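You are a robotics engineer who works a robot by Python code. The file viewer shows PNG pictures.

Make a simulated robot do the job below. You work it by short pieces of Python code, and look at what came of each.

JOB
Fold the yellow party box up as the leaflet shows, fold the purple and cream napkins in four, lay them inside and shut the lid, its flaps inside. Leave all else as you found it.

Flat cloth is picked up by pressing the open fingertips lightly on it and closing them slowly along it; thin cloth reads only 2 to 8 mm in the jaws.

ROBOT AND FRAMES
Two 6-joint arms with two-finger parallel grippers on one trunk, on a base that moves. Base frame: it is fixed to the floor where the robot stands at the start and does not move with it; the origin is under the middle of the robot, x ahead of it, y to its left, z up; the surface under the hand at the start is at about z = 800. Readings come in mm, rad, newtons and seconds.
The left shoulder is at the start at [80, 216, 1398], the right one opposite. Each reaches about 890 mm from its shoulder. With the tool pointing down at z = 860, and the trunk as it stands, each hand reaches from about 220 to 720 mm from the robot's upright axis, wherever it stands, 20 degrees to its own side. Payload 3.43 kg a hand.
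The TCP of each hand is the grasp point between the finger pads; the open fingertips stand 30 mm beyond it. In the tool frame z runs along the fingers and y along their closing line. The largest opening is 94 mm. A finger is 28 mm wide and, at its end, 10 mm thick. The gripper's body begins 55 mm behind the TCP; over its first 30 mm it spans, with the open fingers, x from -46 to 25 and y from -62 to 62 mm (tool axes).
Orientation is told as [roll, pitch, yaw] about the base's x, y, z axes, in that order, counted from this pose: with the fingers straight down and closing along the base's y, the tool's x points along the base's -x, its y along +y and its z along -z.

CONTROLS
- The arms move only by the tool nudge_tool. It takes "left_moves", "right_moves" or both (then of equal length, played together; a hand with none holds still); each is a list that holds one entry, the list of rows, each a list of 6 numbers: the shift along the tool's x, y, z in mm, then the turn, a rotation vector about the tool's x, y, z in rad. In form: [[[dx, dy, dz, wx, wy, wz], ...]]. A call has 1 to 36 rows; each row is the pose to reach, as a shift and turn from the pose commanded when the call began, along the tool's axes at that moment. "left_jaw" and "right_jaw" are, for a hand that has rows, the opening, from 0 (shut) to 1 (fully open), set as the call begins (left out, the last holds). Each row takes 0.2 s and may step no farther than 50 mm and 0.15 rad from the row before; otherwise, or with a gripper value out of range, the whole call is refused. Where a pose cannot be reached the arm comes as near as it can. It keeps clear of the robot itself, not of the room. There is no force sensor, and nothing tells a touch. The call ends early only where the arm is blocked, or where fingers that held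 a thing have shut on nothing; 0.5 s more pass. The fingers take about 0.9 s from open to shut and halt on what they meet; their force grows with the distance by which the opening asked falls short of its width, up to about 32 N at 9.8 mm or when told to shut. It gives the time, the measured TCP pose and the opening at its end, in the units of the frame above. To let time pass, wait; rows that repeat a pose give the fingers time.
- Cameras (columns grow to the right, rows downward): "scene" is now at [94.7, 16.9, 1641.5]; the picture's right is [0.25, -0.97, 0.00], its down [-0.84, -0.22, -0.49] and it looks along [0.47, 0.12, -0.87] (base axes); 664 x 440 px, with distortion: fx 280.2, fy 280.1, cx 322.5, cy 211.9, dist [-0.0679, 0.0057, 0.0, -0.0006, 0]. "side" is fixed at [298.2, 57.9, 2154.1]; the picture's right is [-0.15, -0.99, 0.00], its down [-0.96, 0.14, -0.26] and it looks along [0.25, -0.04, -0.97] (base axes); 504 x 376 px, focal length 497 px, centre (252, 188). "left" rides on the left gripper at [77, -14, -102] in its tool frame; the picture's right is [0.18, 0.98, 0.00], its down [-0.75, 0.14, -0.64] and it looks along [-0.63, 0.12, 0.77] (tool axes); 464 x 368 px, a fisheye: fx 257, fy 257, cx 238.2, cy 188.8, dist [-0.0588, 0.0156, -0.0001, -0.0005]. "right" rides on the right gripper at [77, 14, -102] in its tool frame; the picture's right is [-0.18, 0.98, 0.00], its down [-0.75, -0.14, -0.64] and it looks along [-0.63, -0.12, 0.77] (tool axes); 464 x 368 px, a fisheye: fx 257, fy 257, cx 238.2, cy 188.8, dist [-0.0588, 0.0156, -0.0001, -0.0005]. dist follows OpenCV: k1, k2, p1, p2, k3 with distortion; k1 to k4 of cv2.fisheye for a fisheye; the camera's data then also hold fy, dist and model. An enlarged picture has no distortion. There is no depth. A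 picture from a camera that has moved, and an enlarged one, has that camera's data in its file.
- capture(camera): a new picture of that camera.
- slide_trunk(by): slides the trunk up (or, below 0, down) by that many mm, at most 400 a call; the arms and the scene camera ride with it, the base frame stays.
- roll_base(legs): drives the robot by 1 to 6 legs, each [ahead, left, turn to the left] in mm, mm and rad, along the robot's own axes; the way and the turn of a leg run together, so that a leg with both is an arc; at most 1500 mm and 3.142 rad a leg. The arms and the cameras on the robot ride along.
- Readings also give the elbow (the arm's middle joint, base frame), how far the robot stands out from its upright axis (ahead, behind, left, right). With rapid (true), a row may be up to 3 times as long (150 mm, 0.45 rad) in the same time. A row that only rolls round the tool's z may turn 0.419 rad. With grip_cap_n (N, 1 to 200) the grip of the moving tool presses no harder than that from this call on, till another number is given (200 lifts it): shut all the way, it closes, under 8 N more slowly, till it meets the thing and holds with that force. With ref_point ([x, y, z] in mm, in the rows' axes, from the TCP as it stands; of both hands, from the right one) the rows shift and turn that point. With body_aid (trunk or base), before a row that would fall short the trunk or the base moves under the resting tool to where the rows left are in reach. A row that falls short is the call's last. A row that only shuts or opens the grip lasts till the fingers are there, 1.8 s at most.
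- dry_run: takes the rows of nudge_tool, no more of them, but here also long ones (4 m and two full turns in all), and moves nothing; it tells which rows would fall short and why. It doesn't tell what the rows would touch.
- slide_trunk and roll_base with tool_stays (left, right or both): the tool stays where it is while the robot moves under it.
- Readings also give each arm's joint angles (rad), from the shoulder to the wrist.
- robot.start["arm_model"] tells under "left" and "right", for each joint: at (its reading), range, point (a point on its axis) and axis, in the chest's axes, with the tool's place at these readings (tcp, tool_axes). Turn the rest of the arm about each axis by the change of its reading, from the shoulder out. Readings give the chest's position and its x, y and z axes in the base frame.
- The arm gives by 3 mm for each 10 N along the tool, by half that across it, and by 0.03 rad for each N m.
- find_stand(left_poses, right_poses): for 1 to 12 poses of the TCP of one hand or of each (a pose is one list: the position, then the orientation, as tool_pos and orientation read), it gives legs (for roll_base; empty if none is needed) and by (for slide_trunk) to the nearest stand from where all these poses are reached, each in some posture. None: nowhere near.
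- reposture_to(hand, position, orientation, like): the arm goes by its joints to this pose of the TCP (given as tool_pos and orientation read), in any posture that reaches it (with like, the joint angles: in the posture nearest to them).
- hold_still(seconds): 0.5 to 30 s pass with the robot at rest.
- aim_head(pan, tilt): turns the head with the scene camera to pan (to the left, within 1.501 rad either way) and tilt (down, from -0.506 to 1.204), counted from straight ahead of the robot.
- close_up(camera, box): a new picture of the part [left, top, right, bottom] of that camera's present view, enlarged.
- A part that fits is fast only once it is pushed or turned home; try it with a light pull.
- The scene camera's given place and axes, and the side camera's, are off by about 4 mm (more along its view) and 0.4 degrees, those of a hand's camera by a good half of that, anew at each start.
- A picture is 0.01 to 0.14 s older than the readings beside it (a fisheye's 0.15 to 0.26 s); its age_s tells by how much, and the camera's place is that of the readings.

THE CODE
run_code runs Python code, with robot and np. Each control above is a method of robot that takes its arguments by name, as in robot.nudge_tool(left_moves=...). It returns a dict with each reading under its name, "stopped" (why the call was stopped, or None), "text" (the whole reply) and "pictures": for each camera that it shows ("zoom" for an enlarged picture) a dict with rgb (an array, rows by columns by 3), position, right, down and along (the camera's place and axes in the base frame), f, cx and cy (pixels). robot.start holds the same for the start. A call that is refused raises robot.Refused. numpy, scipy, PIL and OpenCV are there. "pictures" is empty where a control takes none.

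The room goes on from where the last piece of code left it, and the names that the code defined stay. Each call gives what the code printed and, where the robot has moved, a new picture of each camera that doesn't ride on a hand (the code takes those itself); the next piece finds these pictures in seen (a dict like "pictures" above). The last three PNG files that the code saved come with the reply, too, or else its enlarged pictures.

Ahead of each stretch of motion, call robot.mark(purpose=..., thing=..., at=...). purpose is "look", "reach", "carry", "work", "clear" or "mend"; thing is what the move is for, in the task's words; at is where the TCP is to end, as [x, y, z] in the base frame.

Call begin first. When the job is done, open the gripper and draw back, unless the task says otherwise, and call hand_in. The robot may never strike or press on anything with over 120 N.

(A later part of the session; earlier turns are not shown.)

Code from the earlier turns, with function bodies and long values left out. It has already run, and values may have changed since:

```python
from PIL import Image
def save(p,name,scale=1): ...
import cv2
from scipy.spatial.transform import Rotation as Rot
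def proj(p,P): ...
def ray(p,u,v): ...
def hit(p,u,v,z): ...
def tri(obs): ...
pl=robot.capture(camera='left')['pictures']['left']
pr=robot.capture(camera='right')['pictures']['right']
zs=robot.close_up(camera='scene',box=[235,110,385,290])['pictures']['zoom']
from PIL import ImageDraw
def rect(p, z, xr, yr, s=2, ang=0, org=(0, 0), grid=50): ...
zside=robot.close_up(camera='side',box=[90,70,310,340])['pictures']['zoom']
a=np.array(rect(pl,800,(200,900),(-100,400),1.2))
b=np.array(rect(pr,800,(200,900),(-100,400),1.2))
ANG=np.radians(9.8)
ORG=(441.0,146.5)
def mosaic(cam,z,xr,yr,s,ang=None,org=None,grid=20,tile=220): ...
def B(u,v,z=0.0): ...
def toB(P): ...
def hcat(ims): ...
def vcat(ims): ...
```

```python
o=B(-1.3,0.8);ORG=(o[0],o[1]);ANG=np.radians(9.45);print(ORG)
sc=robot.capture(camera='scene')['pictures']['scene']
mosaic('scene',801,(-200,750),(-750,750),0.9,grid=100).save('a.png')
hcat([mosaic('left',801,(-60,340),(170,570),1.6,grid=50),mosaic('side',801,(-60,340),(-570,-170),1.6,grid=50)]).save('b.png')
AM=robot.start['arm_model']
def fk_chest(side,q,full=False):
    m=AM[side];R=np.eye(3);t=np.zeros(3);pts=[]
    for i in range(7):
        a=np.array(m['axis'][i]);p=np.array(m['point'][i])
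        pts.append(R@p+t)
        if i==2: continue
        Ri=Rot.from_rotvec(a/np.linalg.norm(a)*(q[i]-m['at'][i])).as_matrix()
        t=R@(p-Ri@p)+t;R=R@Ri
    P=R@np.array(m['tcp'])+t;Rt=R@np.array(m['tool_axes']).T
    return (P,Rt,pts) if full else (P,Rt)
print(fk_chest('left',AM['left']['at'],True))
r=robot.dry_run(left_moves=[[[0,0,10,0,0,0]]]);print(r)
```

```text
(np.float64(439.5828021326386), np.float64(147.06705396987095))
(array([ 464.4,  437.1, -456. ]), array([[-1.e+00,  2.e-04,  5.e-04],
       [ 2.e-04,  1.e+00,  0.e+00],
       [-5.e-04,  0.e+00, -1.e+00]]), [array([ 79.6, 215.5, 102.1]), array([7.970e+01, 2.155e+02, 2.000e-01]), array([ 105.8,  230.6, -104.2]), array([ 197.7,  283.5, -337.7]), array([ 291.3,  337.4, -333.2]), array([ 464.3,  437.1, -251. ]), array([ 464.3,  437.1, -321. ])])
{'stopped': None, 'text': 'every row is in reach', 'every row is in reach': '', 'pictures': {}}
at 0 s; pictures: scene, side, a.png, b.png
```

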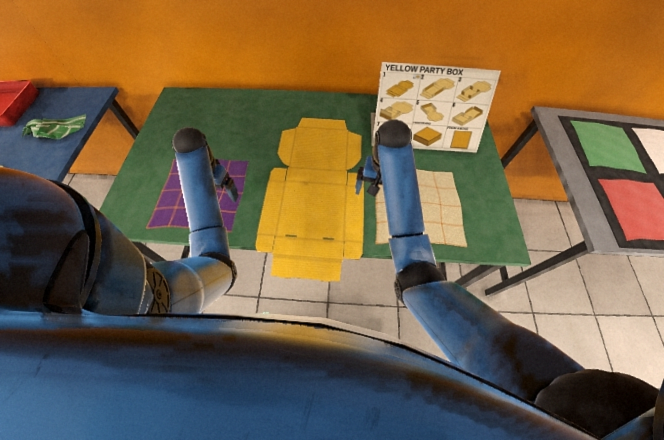

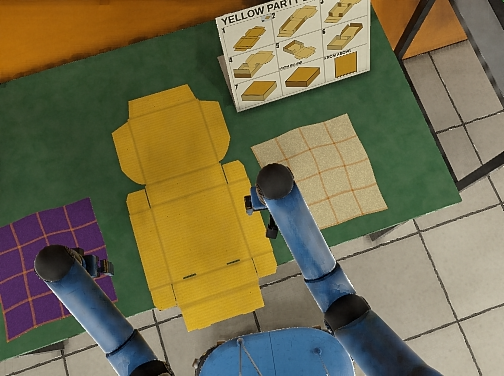

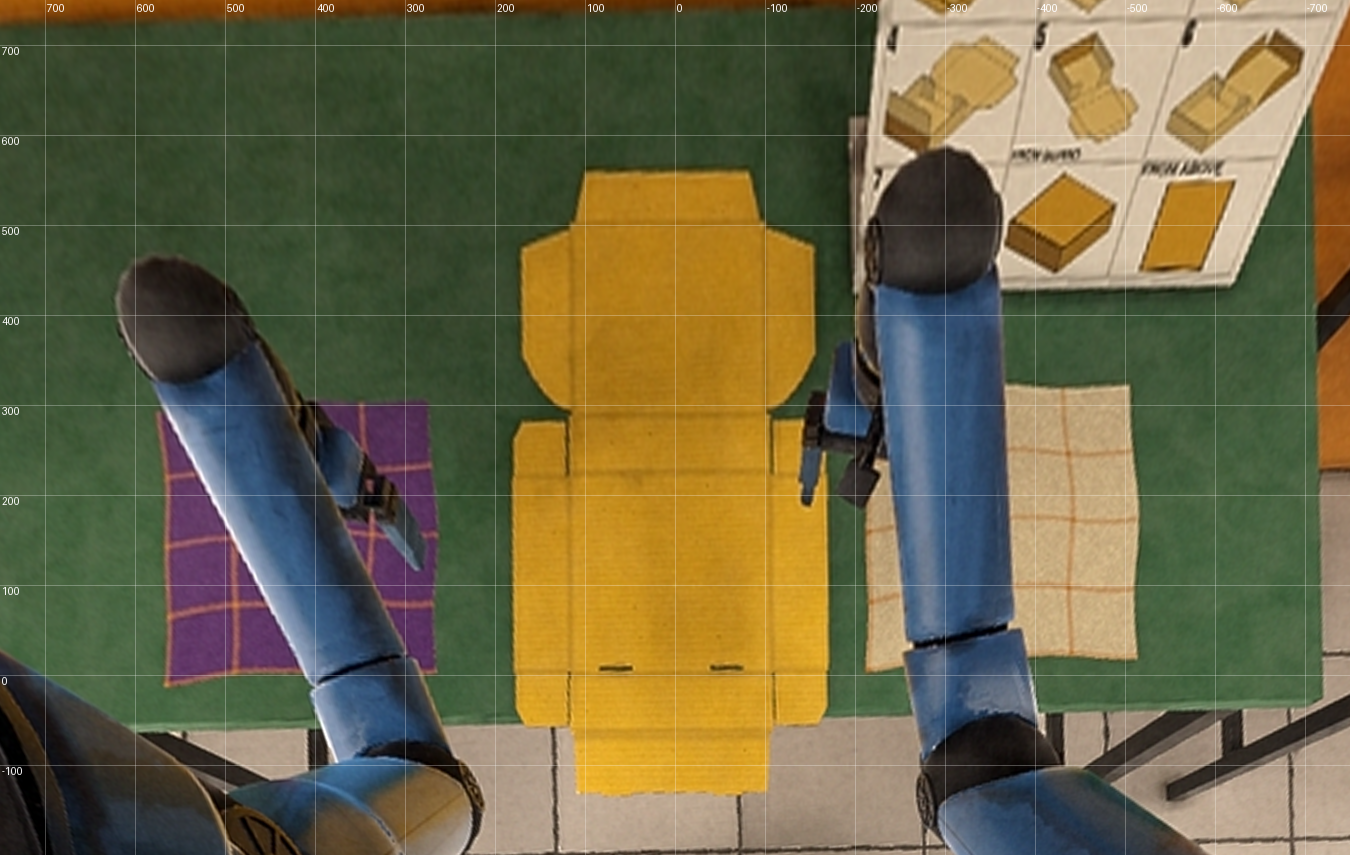

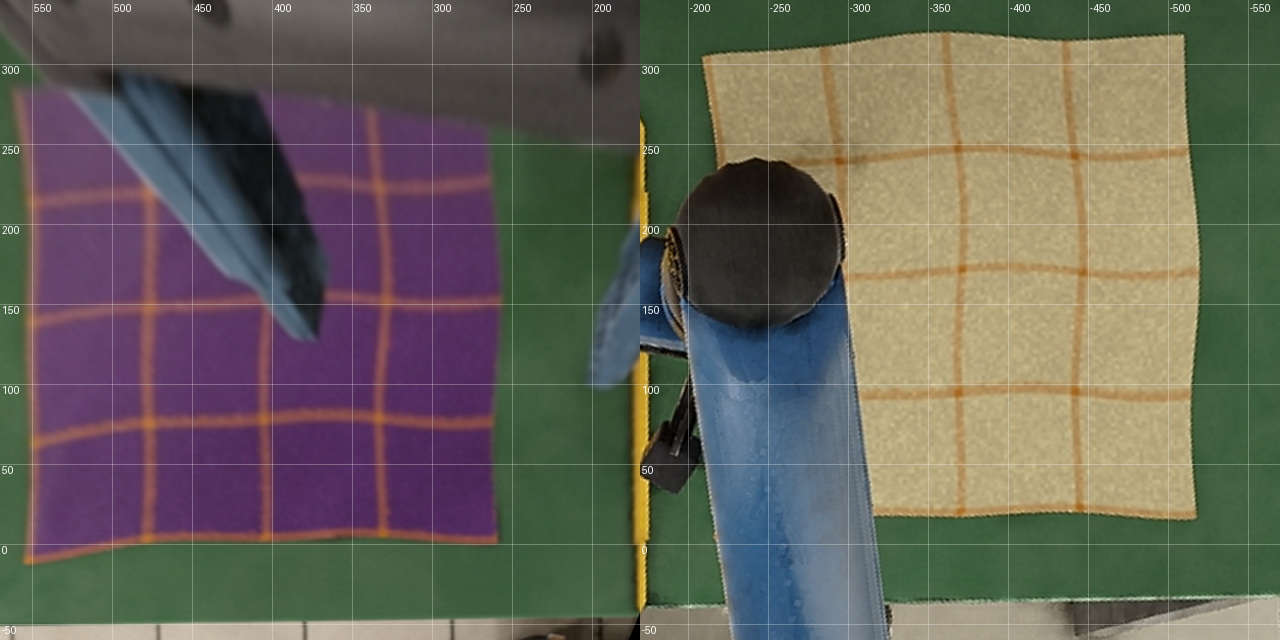

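```python
from scipy.optimize import least_squares
from scipy.spatial.transform import Slerp
R0=np.diag([-1.,1,-1])
def RX(a):return Rot.from_euler('x',a,degrees=True).as_matrix()
def RY(a):return Rot.from_euler('y',a,degrees=True).as_matrix()
def RZ(a):return Rot.from_euler('z',a,degrees=True).as_matrix()
def ori2R(o):return Rot.from_euler('xyz',o).as_matrix()@R0
def R2ori(R):return Rot.from_matrix(R@R0.T).as_euler('xyz')
S=dict(robot.start)
def upd(r):
    for k,v in r.items():
        if k not in('pictures',):S[k]=v
def meas(h):return np.array(S[h+'_tool_pos'],float),ori2R(S[h+'_orientation'])
CMD={h:meas(h) for h in('left','right')}
def chest():return np.array(S['chest position'],float),np.array(S['chest axes'],float).T
IDX=[0,1,3,4,5,6]
def ik(h,P,R,q0=None,ch=None):
    cp,cR=ch or chest();Pc=cR.T@(P-cp);Rc=cR.T@R
    q0=np.array(S[h+'_joint angles'] if q0 is None else q0,float)
    rg=np.array(AM[h]['range'])[IDX]
    def f(x):
        q=np.zeros(7);q[IDX]=x;p,r=fk_chest(h,q)
        return np.r_[p-Pc,200*Rot.from_matrix(r@Rc.T).as_rotvec()]
    s=least_squares(f,np.clip(q0[IDX],rg[:,0]+1e-4,rg[:,1]-1e-4),bounds=(rg[:,0],rg[:,1]),xtol=1e-5,ftol=1e-6,max_nfev=40)
    q=np.zeros(7);q[IDX]=s.x
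    return q,float(np.linalg.norm(s.fun)),float(np.min(np.minimum(s.x-rg[:,0],rg[:,1]-s.x)))
def RB(yaw=0,fwd=0,side=0):
    # tool down, yawed in the box frame; fwd: fingers point toward +u; side: fingers point toward +v
    return RZ(np.degrees(ANG))@RX(side)@RY(-fwd)@RZ(yaw)@R0
def tip(u,v,z,R,off=(0,0,30)):
    # pose whose tool point off sits at box point (u,v,z)
    return (B(u,v,z)-R@np.array(off,float),R)
print(RB(0,30,0)[:,2],RB(0,0,30)[:,2],RB(90)[:,0])
for dz in(0,-60,60):
  cp,cR=chest();ch=(cp+[0,0,dz],cR)
  print('trunk',dz)
  for h,u,v,z in[('left',110,127,800),('left',110,40,860),('left',250,112,835),('right',250,-112,835),('right',250,-112,880),('left',-30,112,880),('right',-30,-112,880),('right',110,-127,800),('right',110,-40,860),('left',0,0,900)]:
    q,e,m=ik(h,*tip(u,v,z,RB()),ch=ch);print(h,u,v,z,q.round(2),round(e,1),round(m,2))
a=robot.close_up(camera='right',box=[300,105,400,225])['pictures']['zoom'];b=robot.close_up(camera='right',box=[90,130,190,250])['pictures']['zoom']
c=robot.close_up(camera='scene',box=[205,155,250,210])['pictures']['zoom']
hcat([Image.fromarray(x['rgb']) for x in(a,b,c)]).save('a.png')
```

```text
[ 0.49321463  0.08209342 -0.8660254 ] [-0.08209342  0.49321463 -0.8660254 ] [ 0.16418685 -0.98642926  0.        ]
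trunk 0
left 110 127 800 [ 0.17  0.28  0.    1.33  0.   -1.61 -0.  ] 0.0 0.4
left 110 40 860 [-0.02  0.3   0.    1.48  0.   -1.79  0.19] 0.0 0.22
left 250 112 835 [ 0.14  0.84  0.    0.48  0.   -1.32  0.02] 0.0 0.44
right 250 -112 835 [-0.44  1.    0.    0.22  0.   -1.03  0.27] 60.4 0.18
right 250 -112 880 [-0.44  1.06  0.    0.22  0.   -1.13  0.27] 45.7 0.18
left -30 112 880 [ 0.12 -0.09  0.    2.03  0.   -1.94  0.05] 0.0 0.06
right -30 -112 880 [-0.62  0.22  0.    1.67  0.   -1.89  0.45] 0.0 0.12
right 110 -127 800 [-0.48  0.64  0.    0.75  0.   -1.39  0.32] 0.0 0.62
right 110 -40 860 [-0.62  0.73  0.    0.77  0.   -1.5   0.46] 0.0 0.51
left 0 0 900 [-0.19  0.07  0.    1.93  0.   -1.99  0.35] 0.0 0.02
trunk -60
left 110 127 800 [ 0.17  0.28  0.    1.52  0.   -1.8  -0.  ] 0.0 0.21
left 110 40 860 [-0.02  0.33  0.    1.63  0.   -1.96  0.19] 0.0 0.04
left 250 112 835 [ 0.14  0.76  0.    0.84  0.   -1.59  0.02] 0.0 0.41
right 250 -112 835 [-0.44  1.08  0.    0.22  0.   -1.16  0.27] 41.3 0.18
right 250 -112 880 [-0.44  1.15  0.    0.22  0.   -1.26  0.27] 29.8 0.18
left -30 112 880 [ 0.12 -0.1   0.    2.2   0.   -2.01  0.05] 22.1 0.0
right -30 -112 880 [-0.62  0.24  0.    1.81  0.   -2.01  0.45] 11.0 0.0
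right 110 -127 800 [-0.48  0.59  0.    1.02  0.   -1.62  0.32] 0.0 0.39
right 110 -40 860 [-0.62  0.71  0.    1.    0.   -1.71  0.46] 0.0 0.3
left 0 0 900 [-0.19  0.05  0.    2.09  0.   -2.01  0.35] 30.8 0.0
trunk 60
left 110 127 800 [ 0.17  0.31  0.    1.09  0.   -1.4  -0.  ] 0.0 0.6
left 110 40 860 [-0.02  0.3   0.    1.3   0.   -1.6   0.19] 0.0 0.41
left 250 112 835 [ 0.14  0.88  0.    0.22  0.   -1.04  0.02] 19.4 0.18
right 250 -112 835 [-0.44  0.92  0.    0.22 -0.   -0.89  0.27] 83.7 0.18
right 250 -112 880 [-0.44  0.98  0.    0.22  0.   -0.99  0.27] 65.8 0.18
left -30 112 880 [ 0.12 -0.12  0.    1.87  0.   -1.75  0.05] 0.0 0.25
right -30 -112 880 [-0.62  0.2   0.    1.5   0.   -1.7   0.45] 0.0 0.3
right 110 -127 800 [-0.48  0.81  0.    0.22  0.   -1.    0.32] 8.7 0.18
right 110 -40 860 [-0.62  0.91  0.    0.22  0.   -1.12  0.46] 3.2 0.18
left 0 0 900 [-0.19  0.03  0.    1.77  0.   -1.81  0.35] 0.0 0.2
at 0 s; pictures: a.png
```

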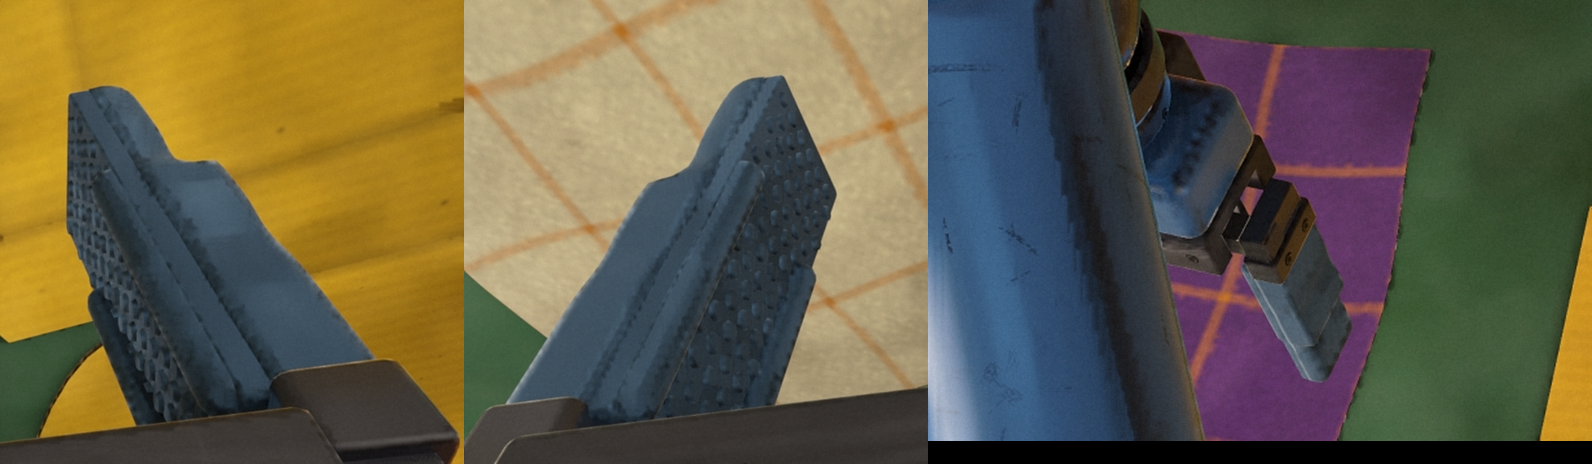

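```python
P,R=meas('right')
def onplane(p,u,v,yy):
    o,w=ray(p,u,v);o=R.T@(o-P);w=R.T@w;return (o+w*(yy-o[1])/w[1]).round(1)
print([onplane(a,*q,47) for q in[(68,93),(67,230),(92,180),(90,300)]])
print([onplane(b,q[0]-464,q[1],-47) for q in[(781,77),(836,193),(764,175),(815,280)]])
H2=('left','right')
def lerp(A,Bp,t):
    return (A[0]*(1-t)+Bp[0]*t, Rot.from_rotvec(t*Rot.from_matrix(Bp[1]@A[1].T).as_rotvec()).as_matrix()@A[1])
def pdist(A,Bp):return np.linalg.norm(A[0]-Bp[0]),np.linalg.norm(Rot.from_matrix(Bp[1]@A[1].T).as_rotvec())
def rounded(ps,rad=35):
    if len(ps)<3 or rad<=0:return list(ps)
    out=[ps[0]]
    for i in range(1,len(ps)-1):
        d0=max(pdist(ps[i-1],ps[i])[0],1e-6);d1=max(pdist(ps[i],ps[i+1])[0],1e-6)
        a=lerp(ps[i],ps[i-1],min(.45,rad/d0));b=lerp(ps[i],ps[i+1],min(.45,rad/d1))
        for t in np.linspace(0,1,7):out.append(lerp(lerp(a,ps[i],t),lerp(ps[i],b,t),t))
    return out+[ps[-1]]
def cum(ps,v,w):
    c=[0]
    for a,b in zip(ps[:-1],ps[1:]):
        d,an=pdist(a,b);c.append(c[-1]+max(d/v,an/w,1e-6))
    return np.array(c)
def at(ps,c,s):
    i=min(max(np.searchsorted(c,s)-1,0),len(ps)-2);return lerp(ps[i],ps[i+1],min(1,max(0,(s-c[i])/(c[i+1]-c[i]))))
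def ease(n,e0=True,e1=True):
    w=np.ones(n)
    if e0 and n>3:w[0]=.5
    if e1 and n>4:w[-1]=.25;w[-2]=.55;w[-3]=.85
    return np.cumsum(w)/w.sum(),w.sum()
def plan(way,v=36,w=0.125,rad=35,start=None,e0=True,e1=True):
    # way: {hand:[poses]} -> {hand:[rows]} of equal length
    st=start or CMD;ps={h:rounded([st[h]]+list(way[h]),rad) for h in way};cs={h:cum(ps[h],v,w) for h in way}
    T=max(c[-1] for c in cs.values());n=max(1,int(np.ceil(T)))
    while ease(n,e0,e1)[1]<T:n+=1
    f=ease(n,e0,e1)[0]
    return {h:[at(ps[h],cs[h],x*cs[h][-1]) for x in f] for h in way}
def cat(*pl):
    hs=set(h for p in pl for h in p);out={h:[] for h in hs}
    for p in pl:
        n=len(next(iter(p.values())))
        for h in hs:out[h]+=p[h] if h in p else [out[h][-1] if out[h] else CMD[h]]*n
    return out
def ends(p):return {**CMD,**{h:p[h][-1] for h in p}}
def handpts(P,R,wd):
    pts=[]
    for sg in(-1,1):
        for z in(30,10,-10,-30,-50):
            for x in(-14,14):
                for y in(0,10 if z>5 else 16):pts.append([x,sg*(wd/2+y),z])
    for z in(-55,-70,-85):
        for x in(-46,-22,0,25):
            for y in np.linspace(-62,62,7):pts.append([x,y,z])
    for x in(60,100):
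        for y in(-35,0,35):
            for z in(-85,-125):pts.append([x,y,z])
    for z in(-110,-140,-170):
        for an in np.linspace(0,6.28,9)[:-1]:pts.append([42*np.cos(an),42*np.sin(an),z])
    return np.array(pts)@R.T+P
from scipy.spatial.distance import cdist
def check(rows,wd=None,ch=None,q0=None,quiet=False):
    wd=wd or {h:S[h+'_width'] for h in H2};n=len(next(iter(rows.values())));q=dict(q0 or {h:S[h+'_joint angles'] for h in H2})
    cp,cR=ch or chest();res={h:[0,9,0] for h in H2};dh=(1e9,0);da=(1e9,0);zl={h:1e9 for h in H2}
    for i in range(n):
        hp={};ap={}
        for h in H2:
            p=rows[h][i] if h in rows else CMD[h]
            qn,e,m=ik(h,*p,q0=q[h],ch=(cp,cR));res[h]=[max(res[h][0],e),min(res[h][1],m),max(res[h][2],np.abs(qn-np.array(q[h])).max())];q[h]=qn
            hp[h]=handpts(*p,wd[h]);zl[h]=min(zl[h],hp[h][:,2].min());pts=[cR@x+cp for x in fk_chest(h,qn,True)[2]]
            ap[h]=np.array([pts[3]+(pts[5]-pts[3])*t for t in np.linspace(0,1,9)])
        dh=min(dh,(cdist(hp['left'],hp['right']).min(),i))
        da=min(da,(min(cdist(ap['left'],ap['right']).min()-100,cdist(ap['left'],hp['right']).min()-50,cdist(hp['left'],ap['right']).min()-50),i))
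    if not quiet:
        print('rows',n,'hand gap %.0f@%d arm gap %.0f@%d'%(dh+da),{h:('err %.1f margin %.2f dq %.2f zmin %.0f'%(*res[h],zl[h]),q[h].round(2).tolist()) for h in rows})
    return q
def rel(h,rows):
    P0,Rr=CMD[h];return [[float(x) for x in np.r_[Rr.T@(p-P0),Rot.from_matrix(Rr.T@r).as_rotvec()]] for p,r in rows]
def report(hs=H2):
    for h in hs:
        m=meas(h);d=toB(m[0])-toB(CMD[h][0])
        print(' ',h,'TCP(box)',toB(m[0]).round(1),'off cmd',d.round(1),'rot',Rot.from_matrix(m[1]@CMD[h][1].T).as_rotvec().round(3),'w',S[h+'_width'])
def go(rows,lj=None,rj=None,cap=None,quiet=False):
    n=len(next(iter(rows.values())));i=0
    while i<n:
        k=min(36,n-i)
        while any(pdist(CMD[h],rows[h][i+j])[1]>3.0 for h in rows for j in range(k)):k-=1
        kw={h+'_moves':[rel(h,rows[h][i:i+k])] for h in rows}
        if lj is not None:kw['left_jaw']=min(1,lj/94)
        if rj is not None:kw['right_jaw']=min(1,rj/94)
        if cap is not None:kw['grip_cap_n']=cap
        r=robot.nudge_tool(**kw);upd(r)
        if r['stopped']:
            print('STOPPED',r['text'])
            for h in rows:CMD[h]=meas(h)
            return False
        for h in rows:CMD[h]=rows[h][i+k-1]
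        i+=k
    global LAST;LAST=r
    if not quiet:print('t',S['clock']);report(list(rows))
    return True
def mark(p,thing,pose):robot.mark(purpose=p,thing=thing,at=[float(x) for x in (pose[0] if isinstance(pose,tuple) else pose)])
def up(p,dz):return (p[0]+[0,0,dz],p[1])
def shift(p,du=0,dv=0,dz=0):return (p[0]+RZ(np.degrees(ANG))@np.array([du,dv,dz],float),p[1])
```

```text
[array([11.3, 47. , 31.3]), array([-17. ,  47. ,  30.5]), array([ 3.5, 47. , 14.4]), array([-20.7,  47. ,  12.8])]
[array([ 13.7, -47. ,  25.5]), array([-12.7, -47. ,  26.3]), array([  7.4, -47. ,   5.3]), array([-15.1, -47. ,   4.4])]
at 0 s; pictures: none, as the robot has not moved
```

```python
Rh=RB(90,0,30);hold=tip(110,-8,800.6,Rh,(14,0,30))
Rl=RB(0,0,-2);lt=tip(110,180,799.6,Rl,(0,47,30))
rows=plan({'right':[up(hold,45),hold],'left':[up(lt,45),lt]})
check(rows)
mark('reach','yellow party box, left wall',lt)
go(rows)
l=robot.close_up(camera='left',box=[270,110,390,205])['pictures']['zoom'];save(l,'a.png',1.5)
save(robot.capture(camera='left')['pictures']['left'],'b.png',1.5)
```

```text
rows 17 hand gap 65@14 arm gap 125@13 {'right': ('err 0.0 margin 0.04 dq 0.18 zmin 801', [-0.5, 0.73, 0.0, 0.5, 0.56, -1.11, -1.46]), 'left': ('err 0.0 margin 0.05 dq 0.04 zmin 799', [0.2, 0.28, 0.0, 1.34, 0.04, -1.61, -0.03])}
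t 3.9
  right TCP(box) [110.5 -10.5 835.8] off cmd [0.5 0.4 2.2] rot [ 0.006 -0.003  0.   ] w 93.9
  left TCP(box) [109.7 134.2 832.1] off cmd [-0.3  0.2  0.9] rot [ 0.    -0.002 -0.001] w 93.9
at 4 s; pictures: scene, side, a.png, b.png
```

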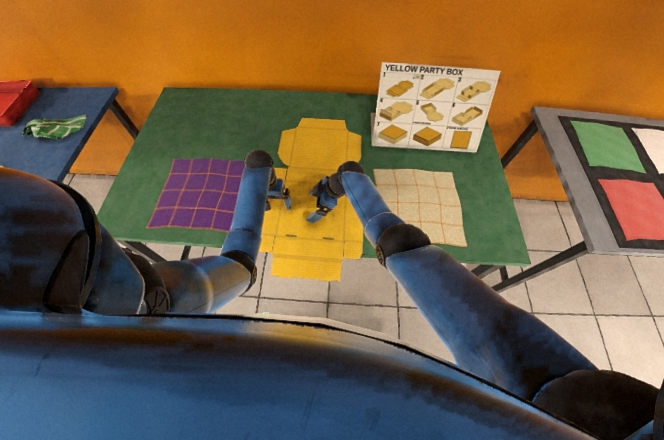

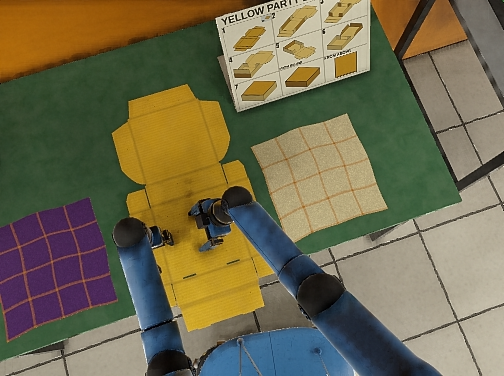

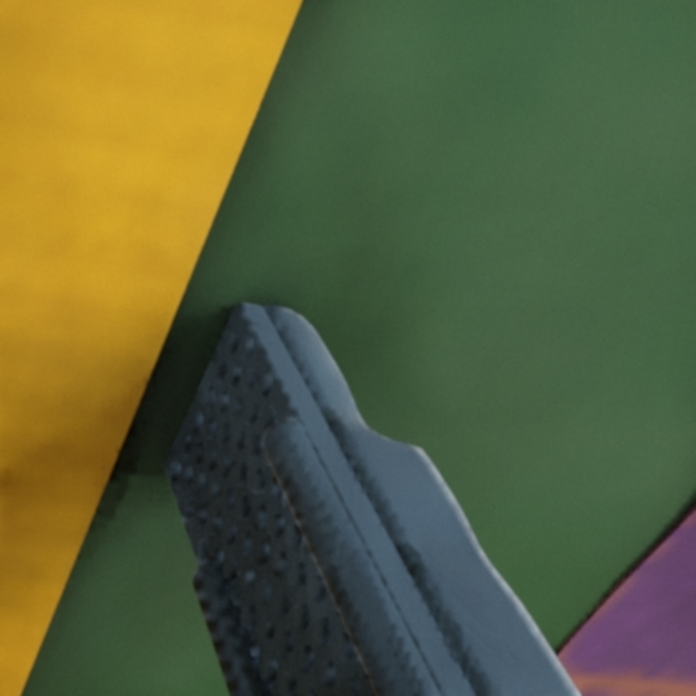

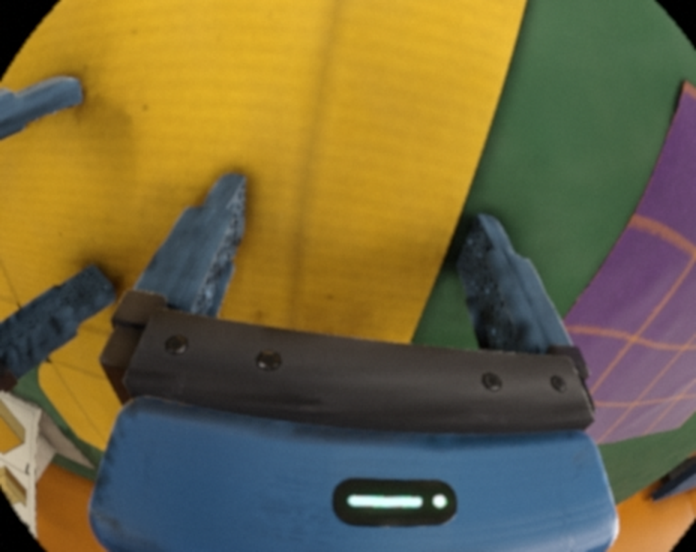

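```python
for q in[(300,3),(175,320),(115,470),(25,690)]:print('edge',toB(hit(l,q[0]/1.5,q[1]/1.5,802.3)).round(1))
for q in[(243,303),(166,465)]:print('tip',toB(hit(l,q[0]/1.5,q[1]/1.5,800.5)).round(1))
hcat([mosaic('side',801,(-60,340),(220,600),1.6,grid=50),mosaic('side',801,(-60,340),(-570,-170),1.6,grid=50)]).save('b.png')
```

```text
edge [ 60.6 171.8 802.3]
edge [ 99.4 172.4 802.3]
edge [123.6 172.6 802.3]
edge [170.  172.7 802.3]
tip [ 96.2 180.5 800.5]
tip [122.5 180.  800.5]
at 4 s; pictures: b.png
```

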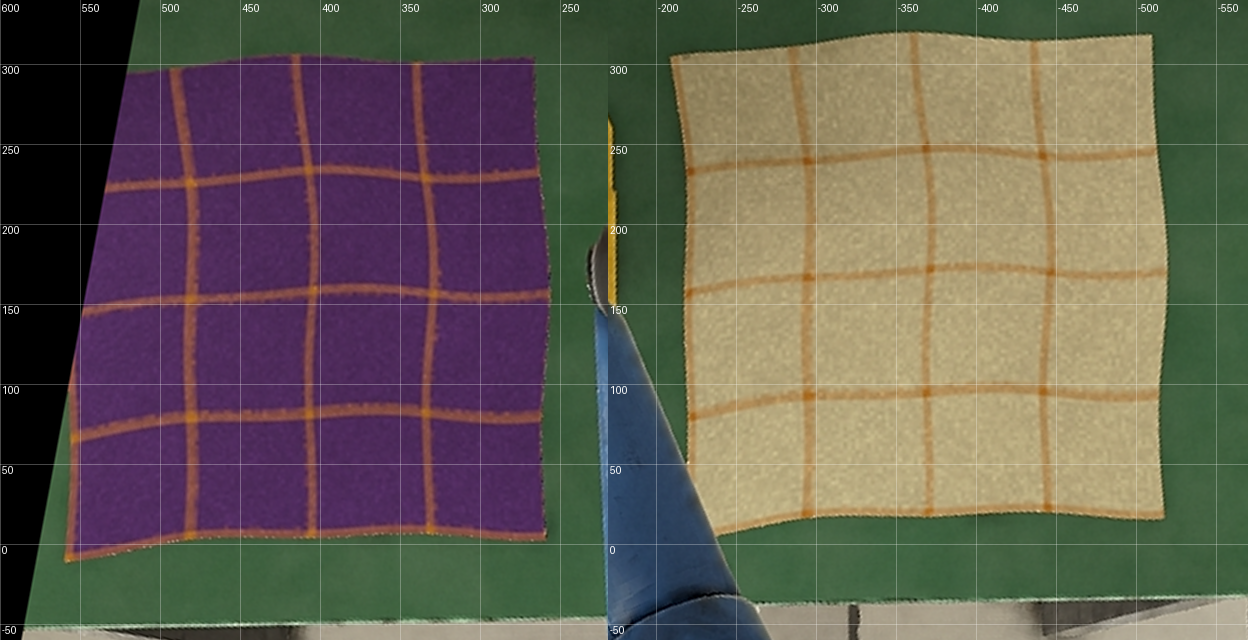

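```python
def wallpose(sg,u,vh,th,r,phi,zh=801.4,wd=94):
    t=np.radians(th);R=RB(0,0,-sg*phi)
    return tip(u,vh+sg*r*np.cos(t),zh+r*np.sin(t),R,(0,sg*wd/2,29))
hold2=up(hold,-2.5)
L=[tip(110,v,799.9,Rl,(0,47,30)) for v in(177,174,172,170.8,170.8)]
L+=[wallpose(1,110,110.5,th,r,phi) for th,r,phi in[(1.5,60.3,2),(4,60.3,3),(8,60.2,6),(13,60,10),(19,59.6,15),(25,59,20)]]
rows={'left':L,'right':[hold2]*len(L)}
check(rows)
mark('work','yellow party box, left wall',L[-1])
go(rows)
save(robot.capture(camera='left')['pictures']['left'],'a.png',1.5)
save(robot.capture(camera='right')['pictures']['right'],'b.png',1.5)
```

```text
rows 11 hand gap 60@6 arm gap 132@4 {'left': ('err 0.0 margin 0.27 dq 0.09 zmin 800', [0.32, 0.29, 0.0, 1.39, 0.35, -1.73, -0.11]), 'right': ('err 0.0 margin 0.40 dq 0.06 zmin 798', [-0.5, 0.75, 0.0, 0.44, 0.56, -1.08, -1.47])}
t 7.2
  left TCP(box) [109.7 129.7 869.8] off cmd [-0.3 -0.   0.1] rot [-0.002 -0.     0.003] w 94.0
  right TCP(box) [111.2 -11.2 835.6] off cmd [ 1.2 -0.3  4.5] rot [ 0.006 -0.001  0.001] w 93.9
at 7 s; pictures: scene, side, a.png, b.png
```

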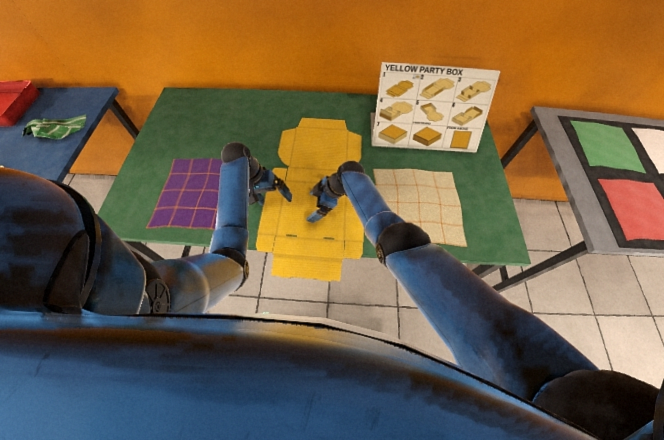

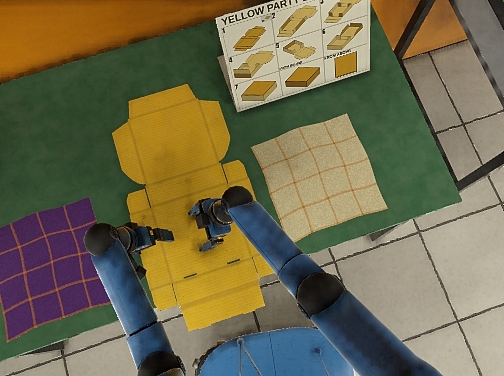

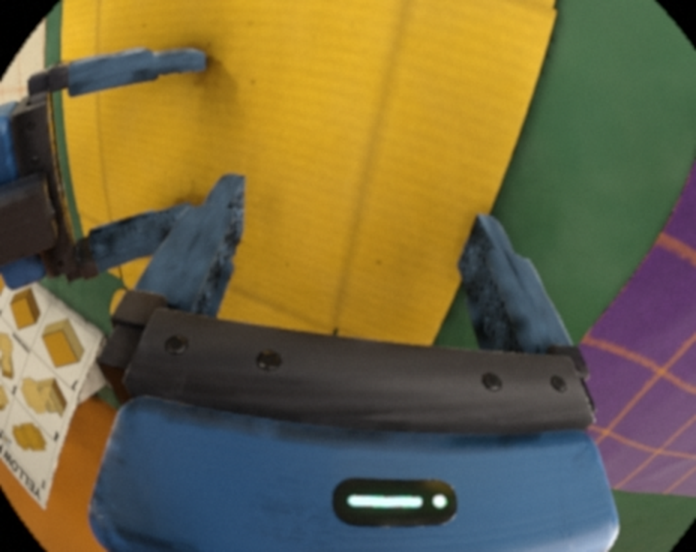

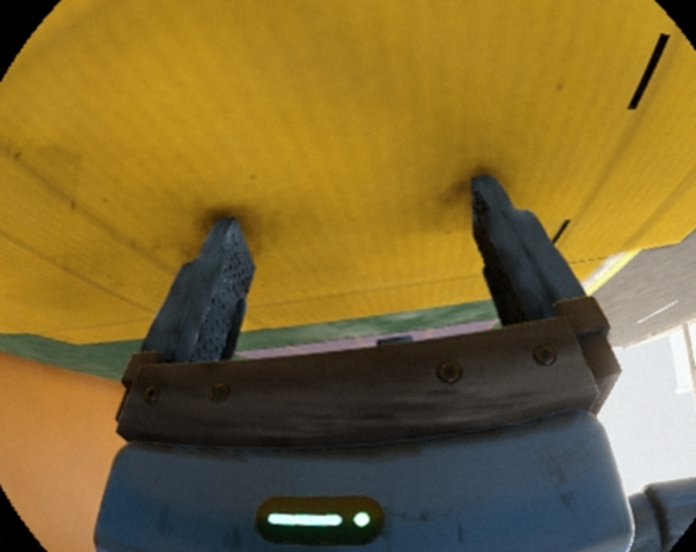

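```python
l=robot.close_up(camera='left',box=[270,20,400,235])['pictures']['zoom'];save(l,'c.png',1.5)
hcat([mosaic(c,802.3,(-70,290),(20,190),2.6) for c in ['side','left','right']]).save('a.png')
rr=robot.close_up(camera='right',box=[100,180,400,260])['pictures']['zoom'];save(rr,'b.png',2.5)
```

```text
at 7 s; pictures: c.png, a.png, b.png
```

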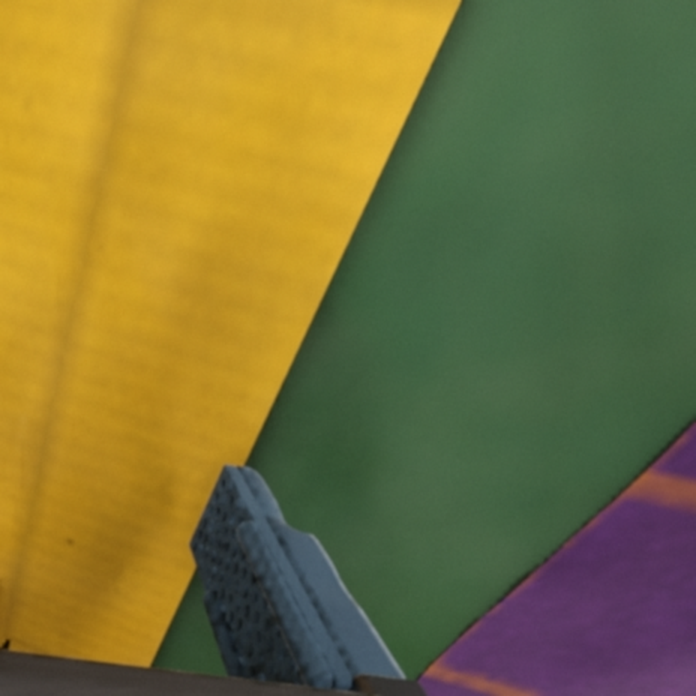

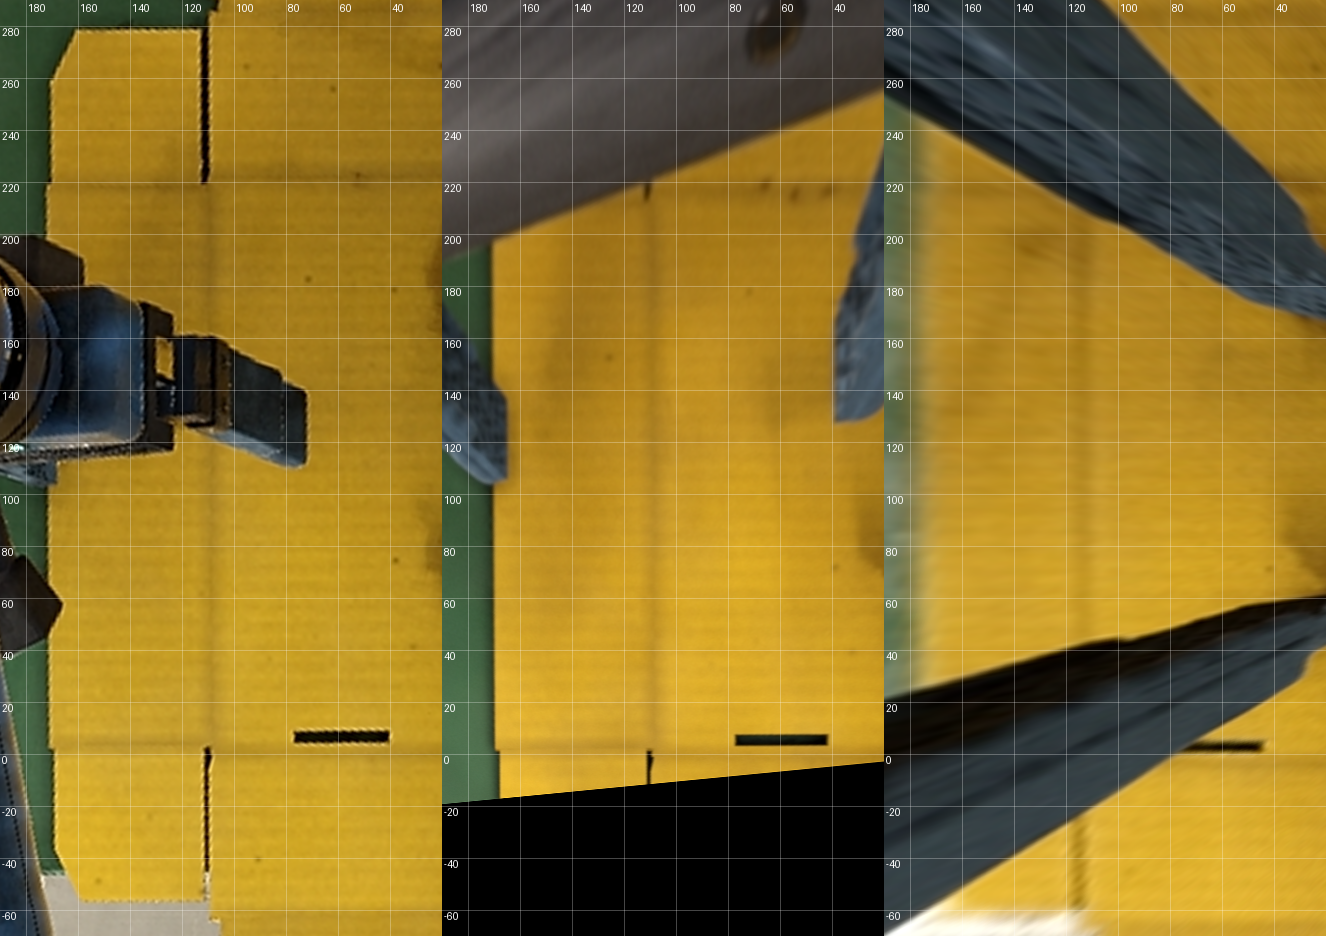

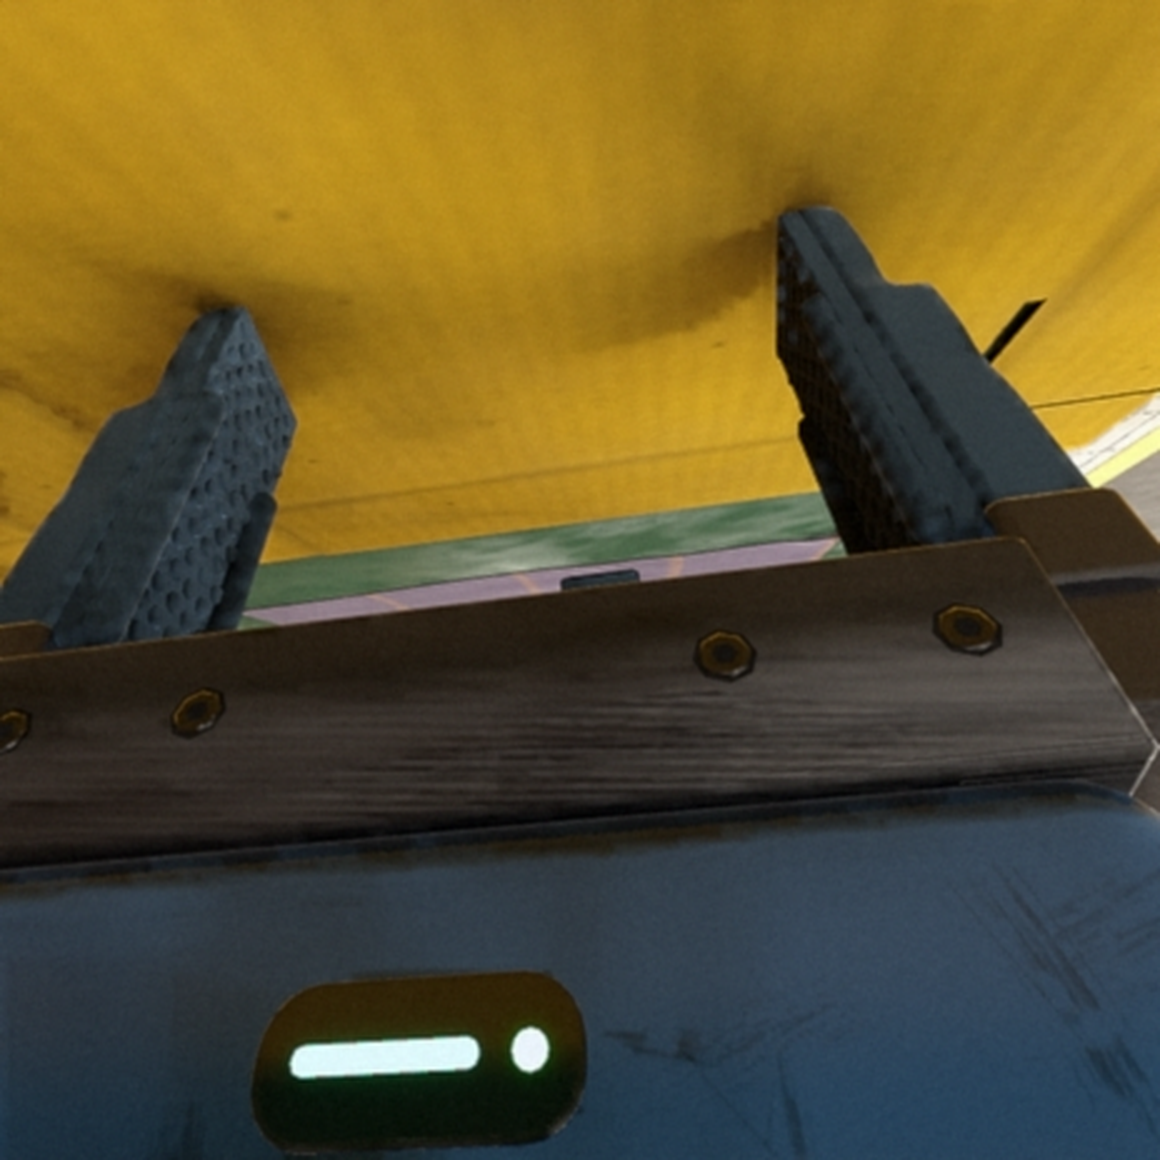

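```python
a0=tip(110,176,799.7,Rl,(0,47,30))
p1=plan({'left':[up(a0,9),a0]},v=14,rad=6)
L=[tip(110,v,799.8,Rl,(0,47,30)) for v in(173,170,168,166.5)]
rows=cat(p1,{'left':L});check(rows)
mark('mend','yellow party box, left wall',L[-1])
go(rows);report(['right'])
l=robot.close_up(camera='left',box=[285,125,345,185])['pictures']['zoom'];save(l,'c.png',1.5)
hcat([mosaic(c,802.3,(-20,230),(20,190),3) for c in ['side','left']]).save('a.png')
```

```text
rows 8 hand gap 57@7 arm gap 128@7 {'left': ('err 0.0 margin 0.29 dq 0.11 zmin 799', [0.17, 0.28, 0.0, 1.33, 0.04, -1.61, -0.0])}
t 9.0
  left TCP(box) [110.  125.3 831.7] off cmd [-0.   4.7  0.3] rot [0.007 0.001 0.002] w 94.0
  right TCP(box) [111.2 -11.  835.6] off cmd [ 1.2 -0.1  4.5] rot [ 0.001 -0.002  0.001] w 93.9
at 9 s; pictures: scene, side, c.png, a.png
```

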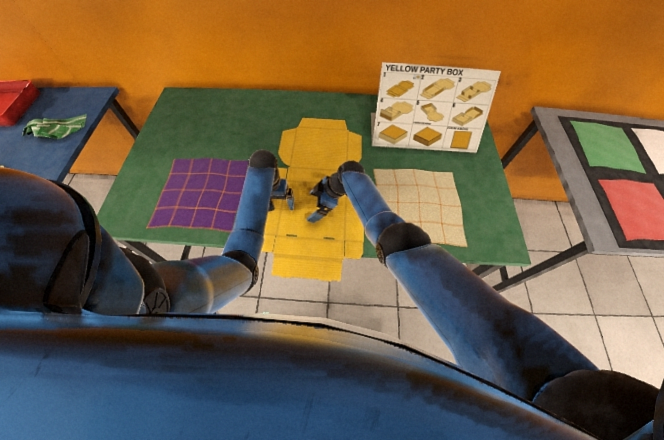

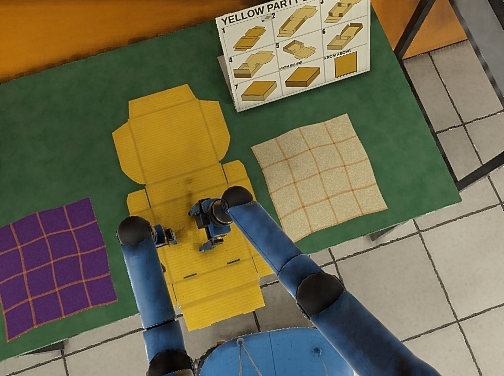

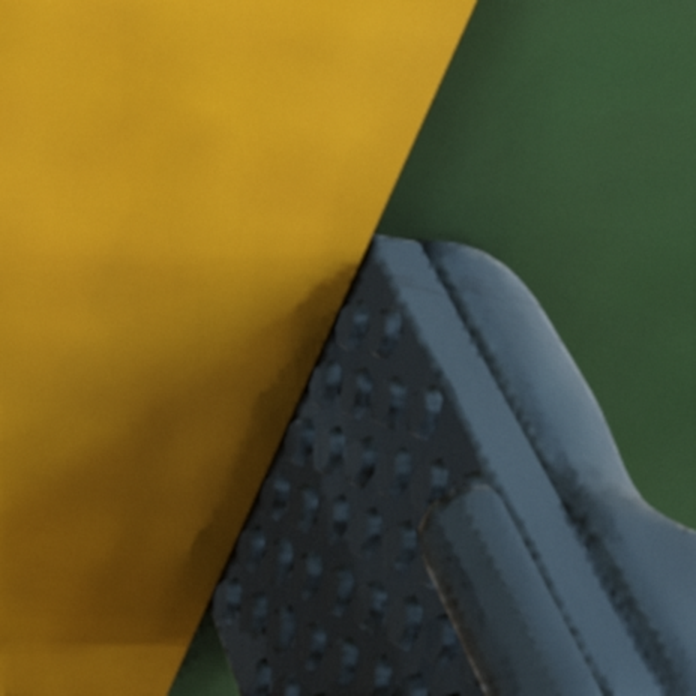

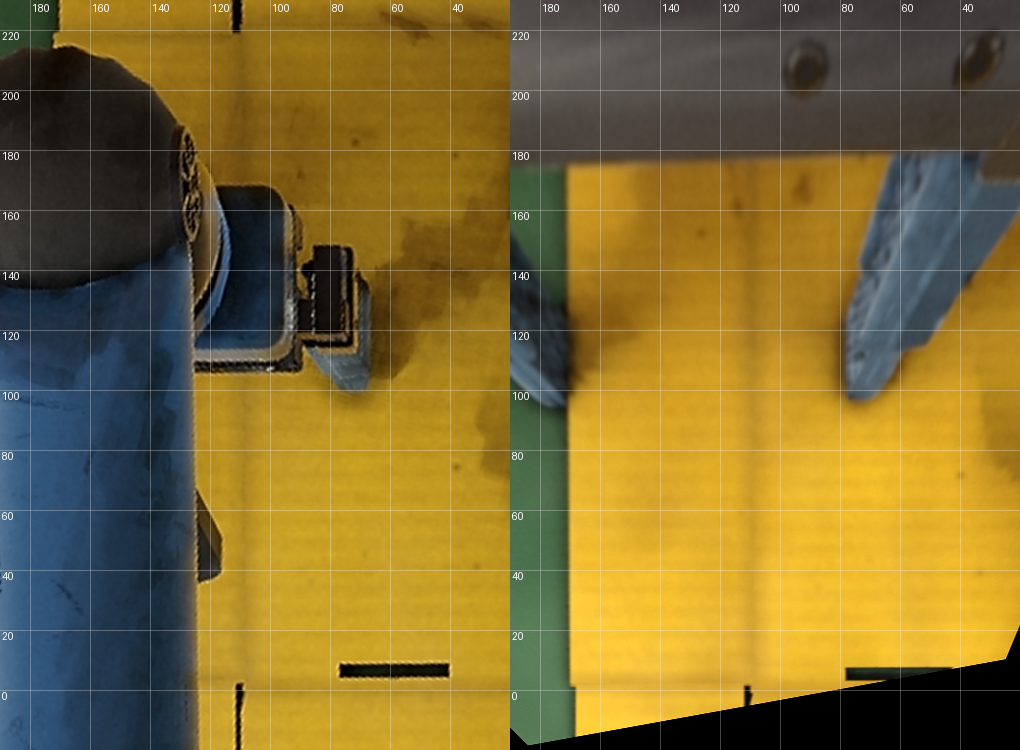

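```python
L=[wallpose(1,110,109.3,th,r,phi) for th,r,phi in[(1,57.2,2),(3,57.2,2.5),(6,57.2,4),(10,57.2,7),(15,57.2,11),(21,57,16),(27,56,21)]]
rows={'left':L};check(rows)
mark('work','yellow party box, left wall',L[-1])
go(rows);report(['right'])
save(robot.capture(camera='left')['pictures']['left'],'a.png',1.5)
save(robot.capture(camera='right')['pictures']['right'],'b.png',1.5)
```

```text
rows 7 hand gap 57@2 arm gap 129@0 {'left': ('err 0.0 margin 0.27 dq 0.09 zmin 801', [0.32, 0.3, 0.0, 1.39, 0.37, -1.73, -0.11])}
t 10.9
  left TCP(box) [110.3 125.1 871.3] off cmd [ 0.3 -0.6  0.6] rot [ 0.002 -0.002  0.001] w 94.0
  right TCP(box) [111.9 -11.8 835.6] off cmd [ 1.9 -0.9  4.5] rot [ 0.004 -0.002 -0.   ] w 93.9
at 11 s; pictures: scene, side, a.png, b.png
```

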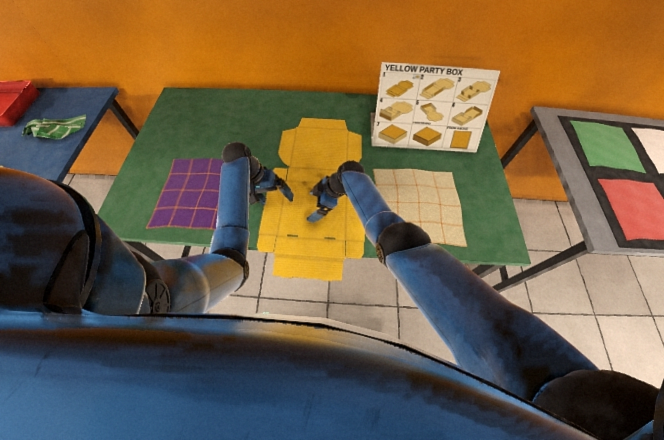

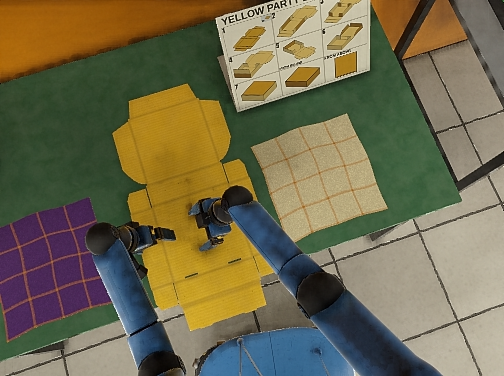

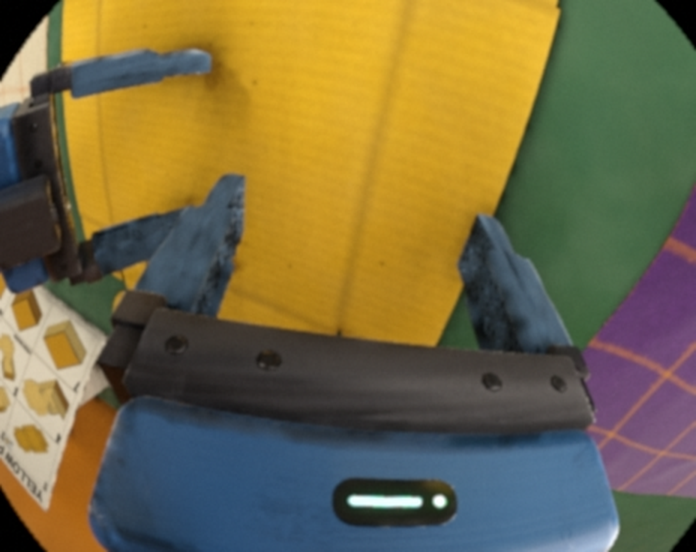

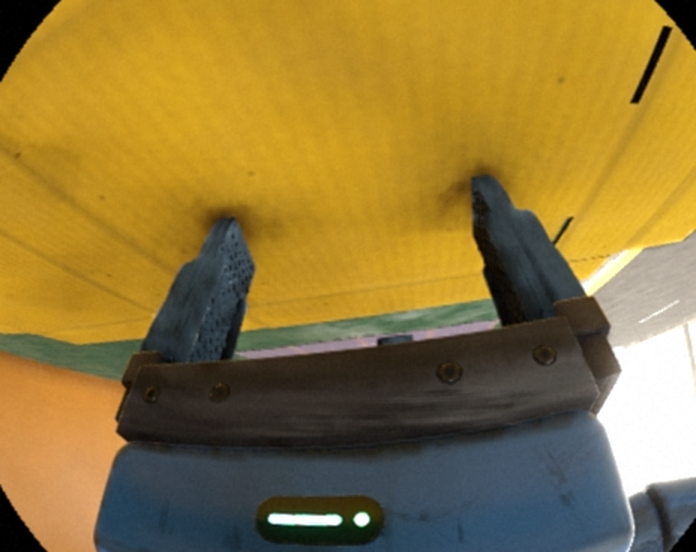

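```python
hcat([mosaic(c,802.3,(-70,290),(20,190),2.6) for c in ['side','left','right']]).save('a.png')
mosaic('side',802.3,(-150,60),(-190,190),3).save('b.png')
print(LAST['text'])
```

```text
clock: 10.9
left_tool_pos: [527.8, 288.6, 871.3]
left_orientation: [-0.365, -0.002, 0.166]
left_width: 94.0
left_joint angles: [0.323, 0.293, 0.0, 1.396, 0.367, -1.737, -0.105]
left_elbow: [213.0, 260.0, 1062.0]
right_tool_pos: [551.9, 153.8, 835.6]
right_orientation: [-0.003, -0.527, 1.737]
right_width: 93.9
right_joint angles: [-0.503, 0.74, 0.0, 0.485, 0.559, -1.103, -1.461]
right_elbow: [318.0, -85.0, 1155.0]
left joints allow a turn about the tool's z of: [2.793, -2.967]
trunk travel left (down, up): [-729.0, 111.0]
robot x, y, heading: [0.2, -1.9, 0.002]
stands out: [620.0, 330.0, 420.0, 310.0]
chest position: [-0.9, -0.6, 1397.9]
chest axes: [[1.0, -0.0003, 0.0007], [0.0003, 1.0, 0.0005], [-0.0007, -0.0005, 1.0]]
head pan, tilt: [0.255, 1.061]
at 11 s; pictures: a.png, b.png
```

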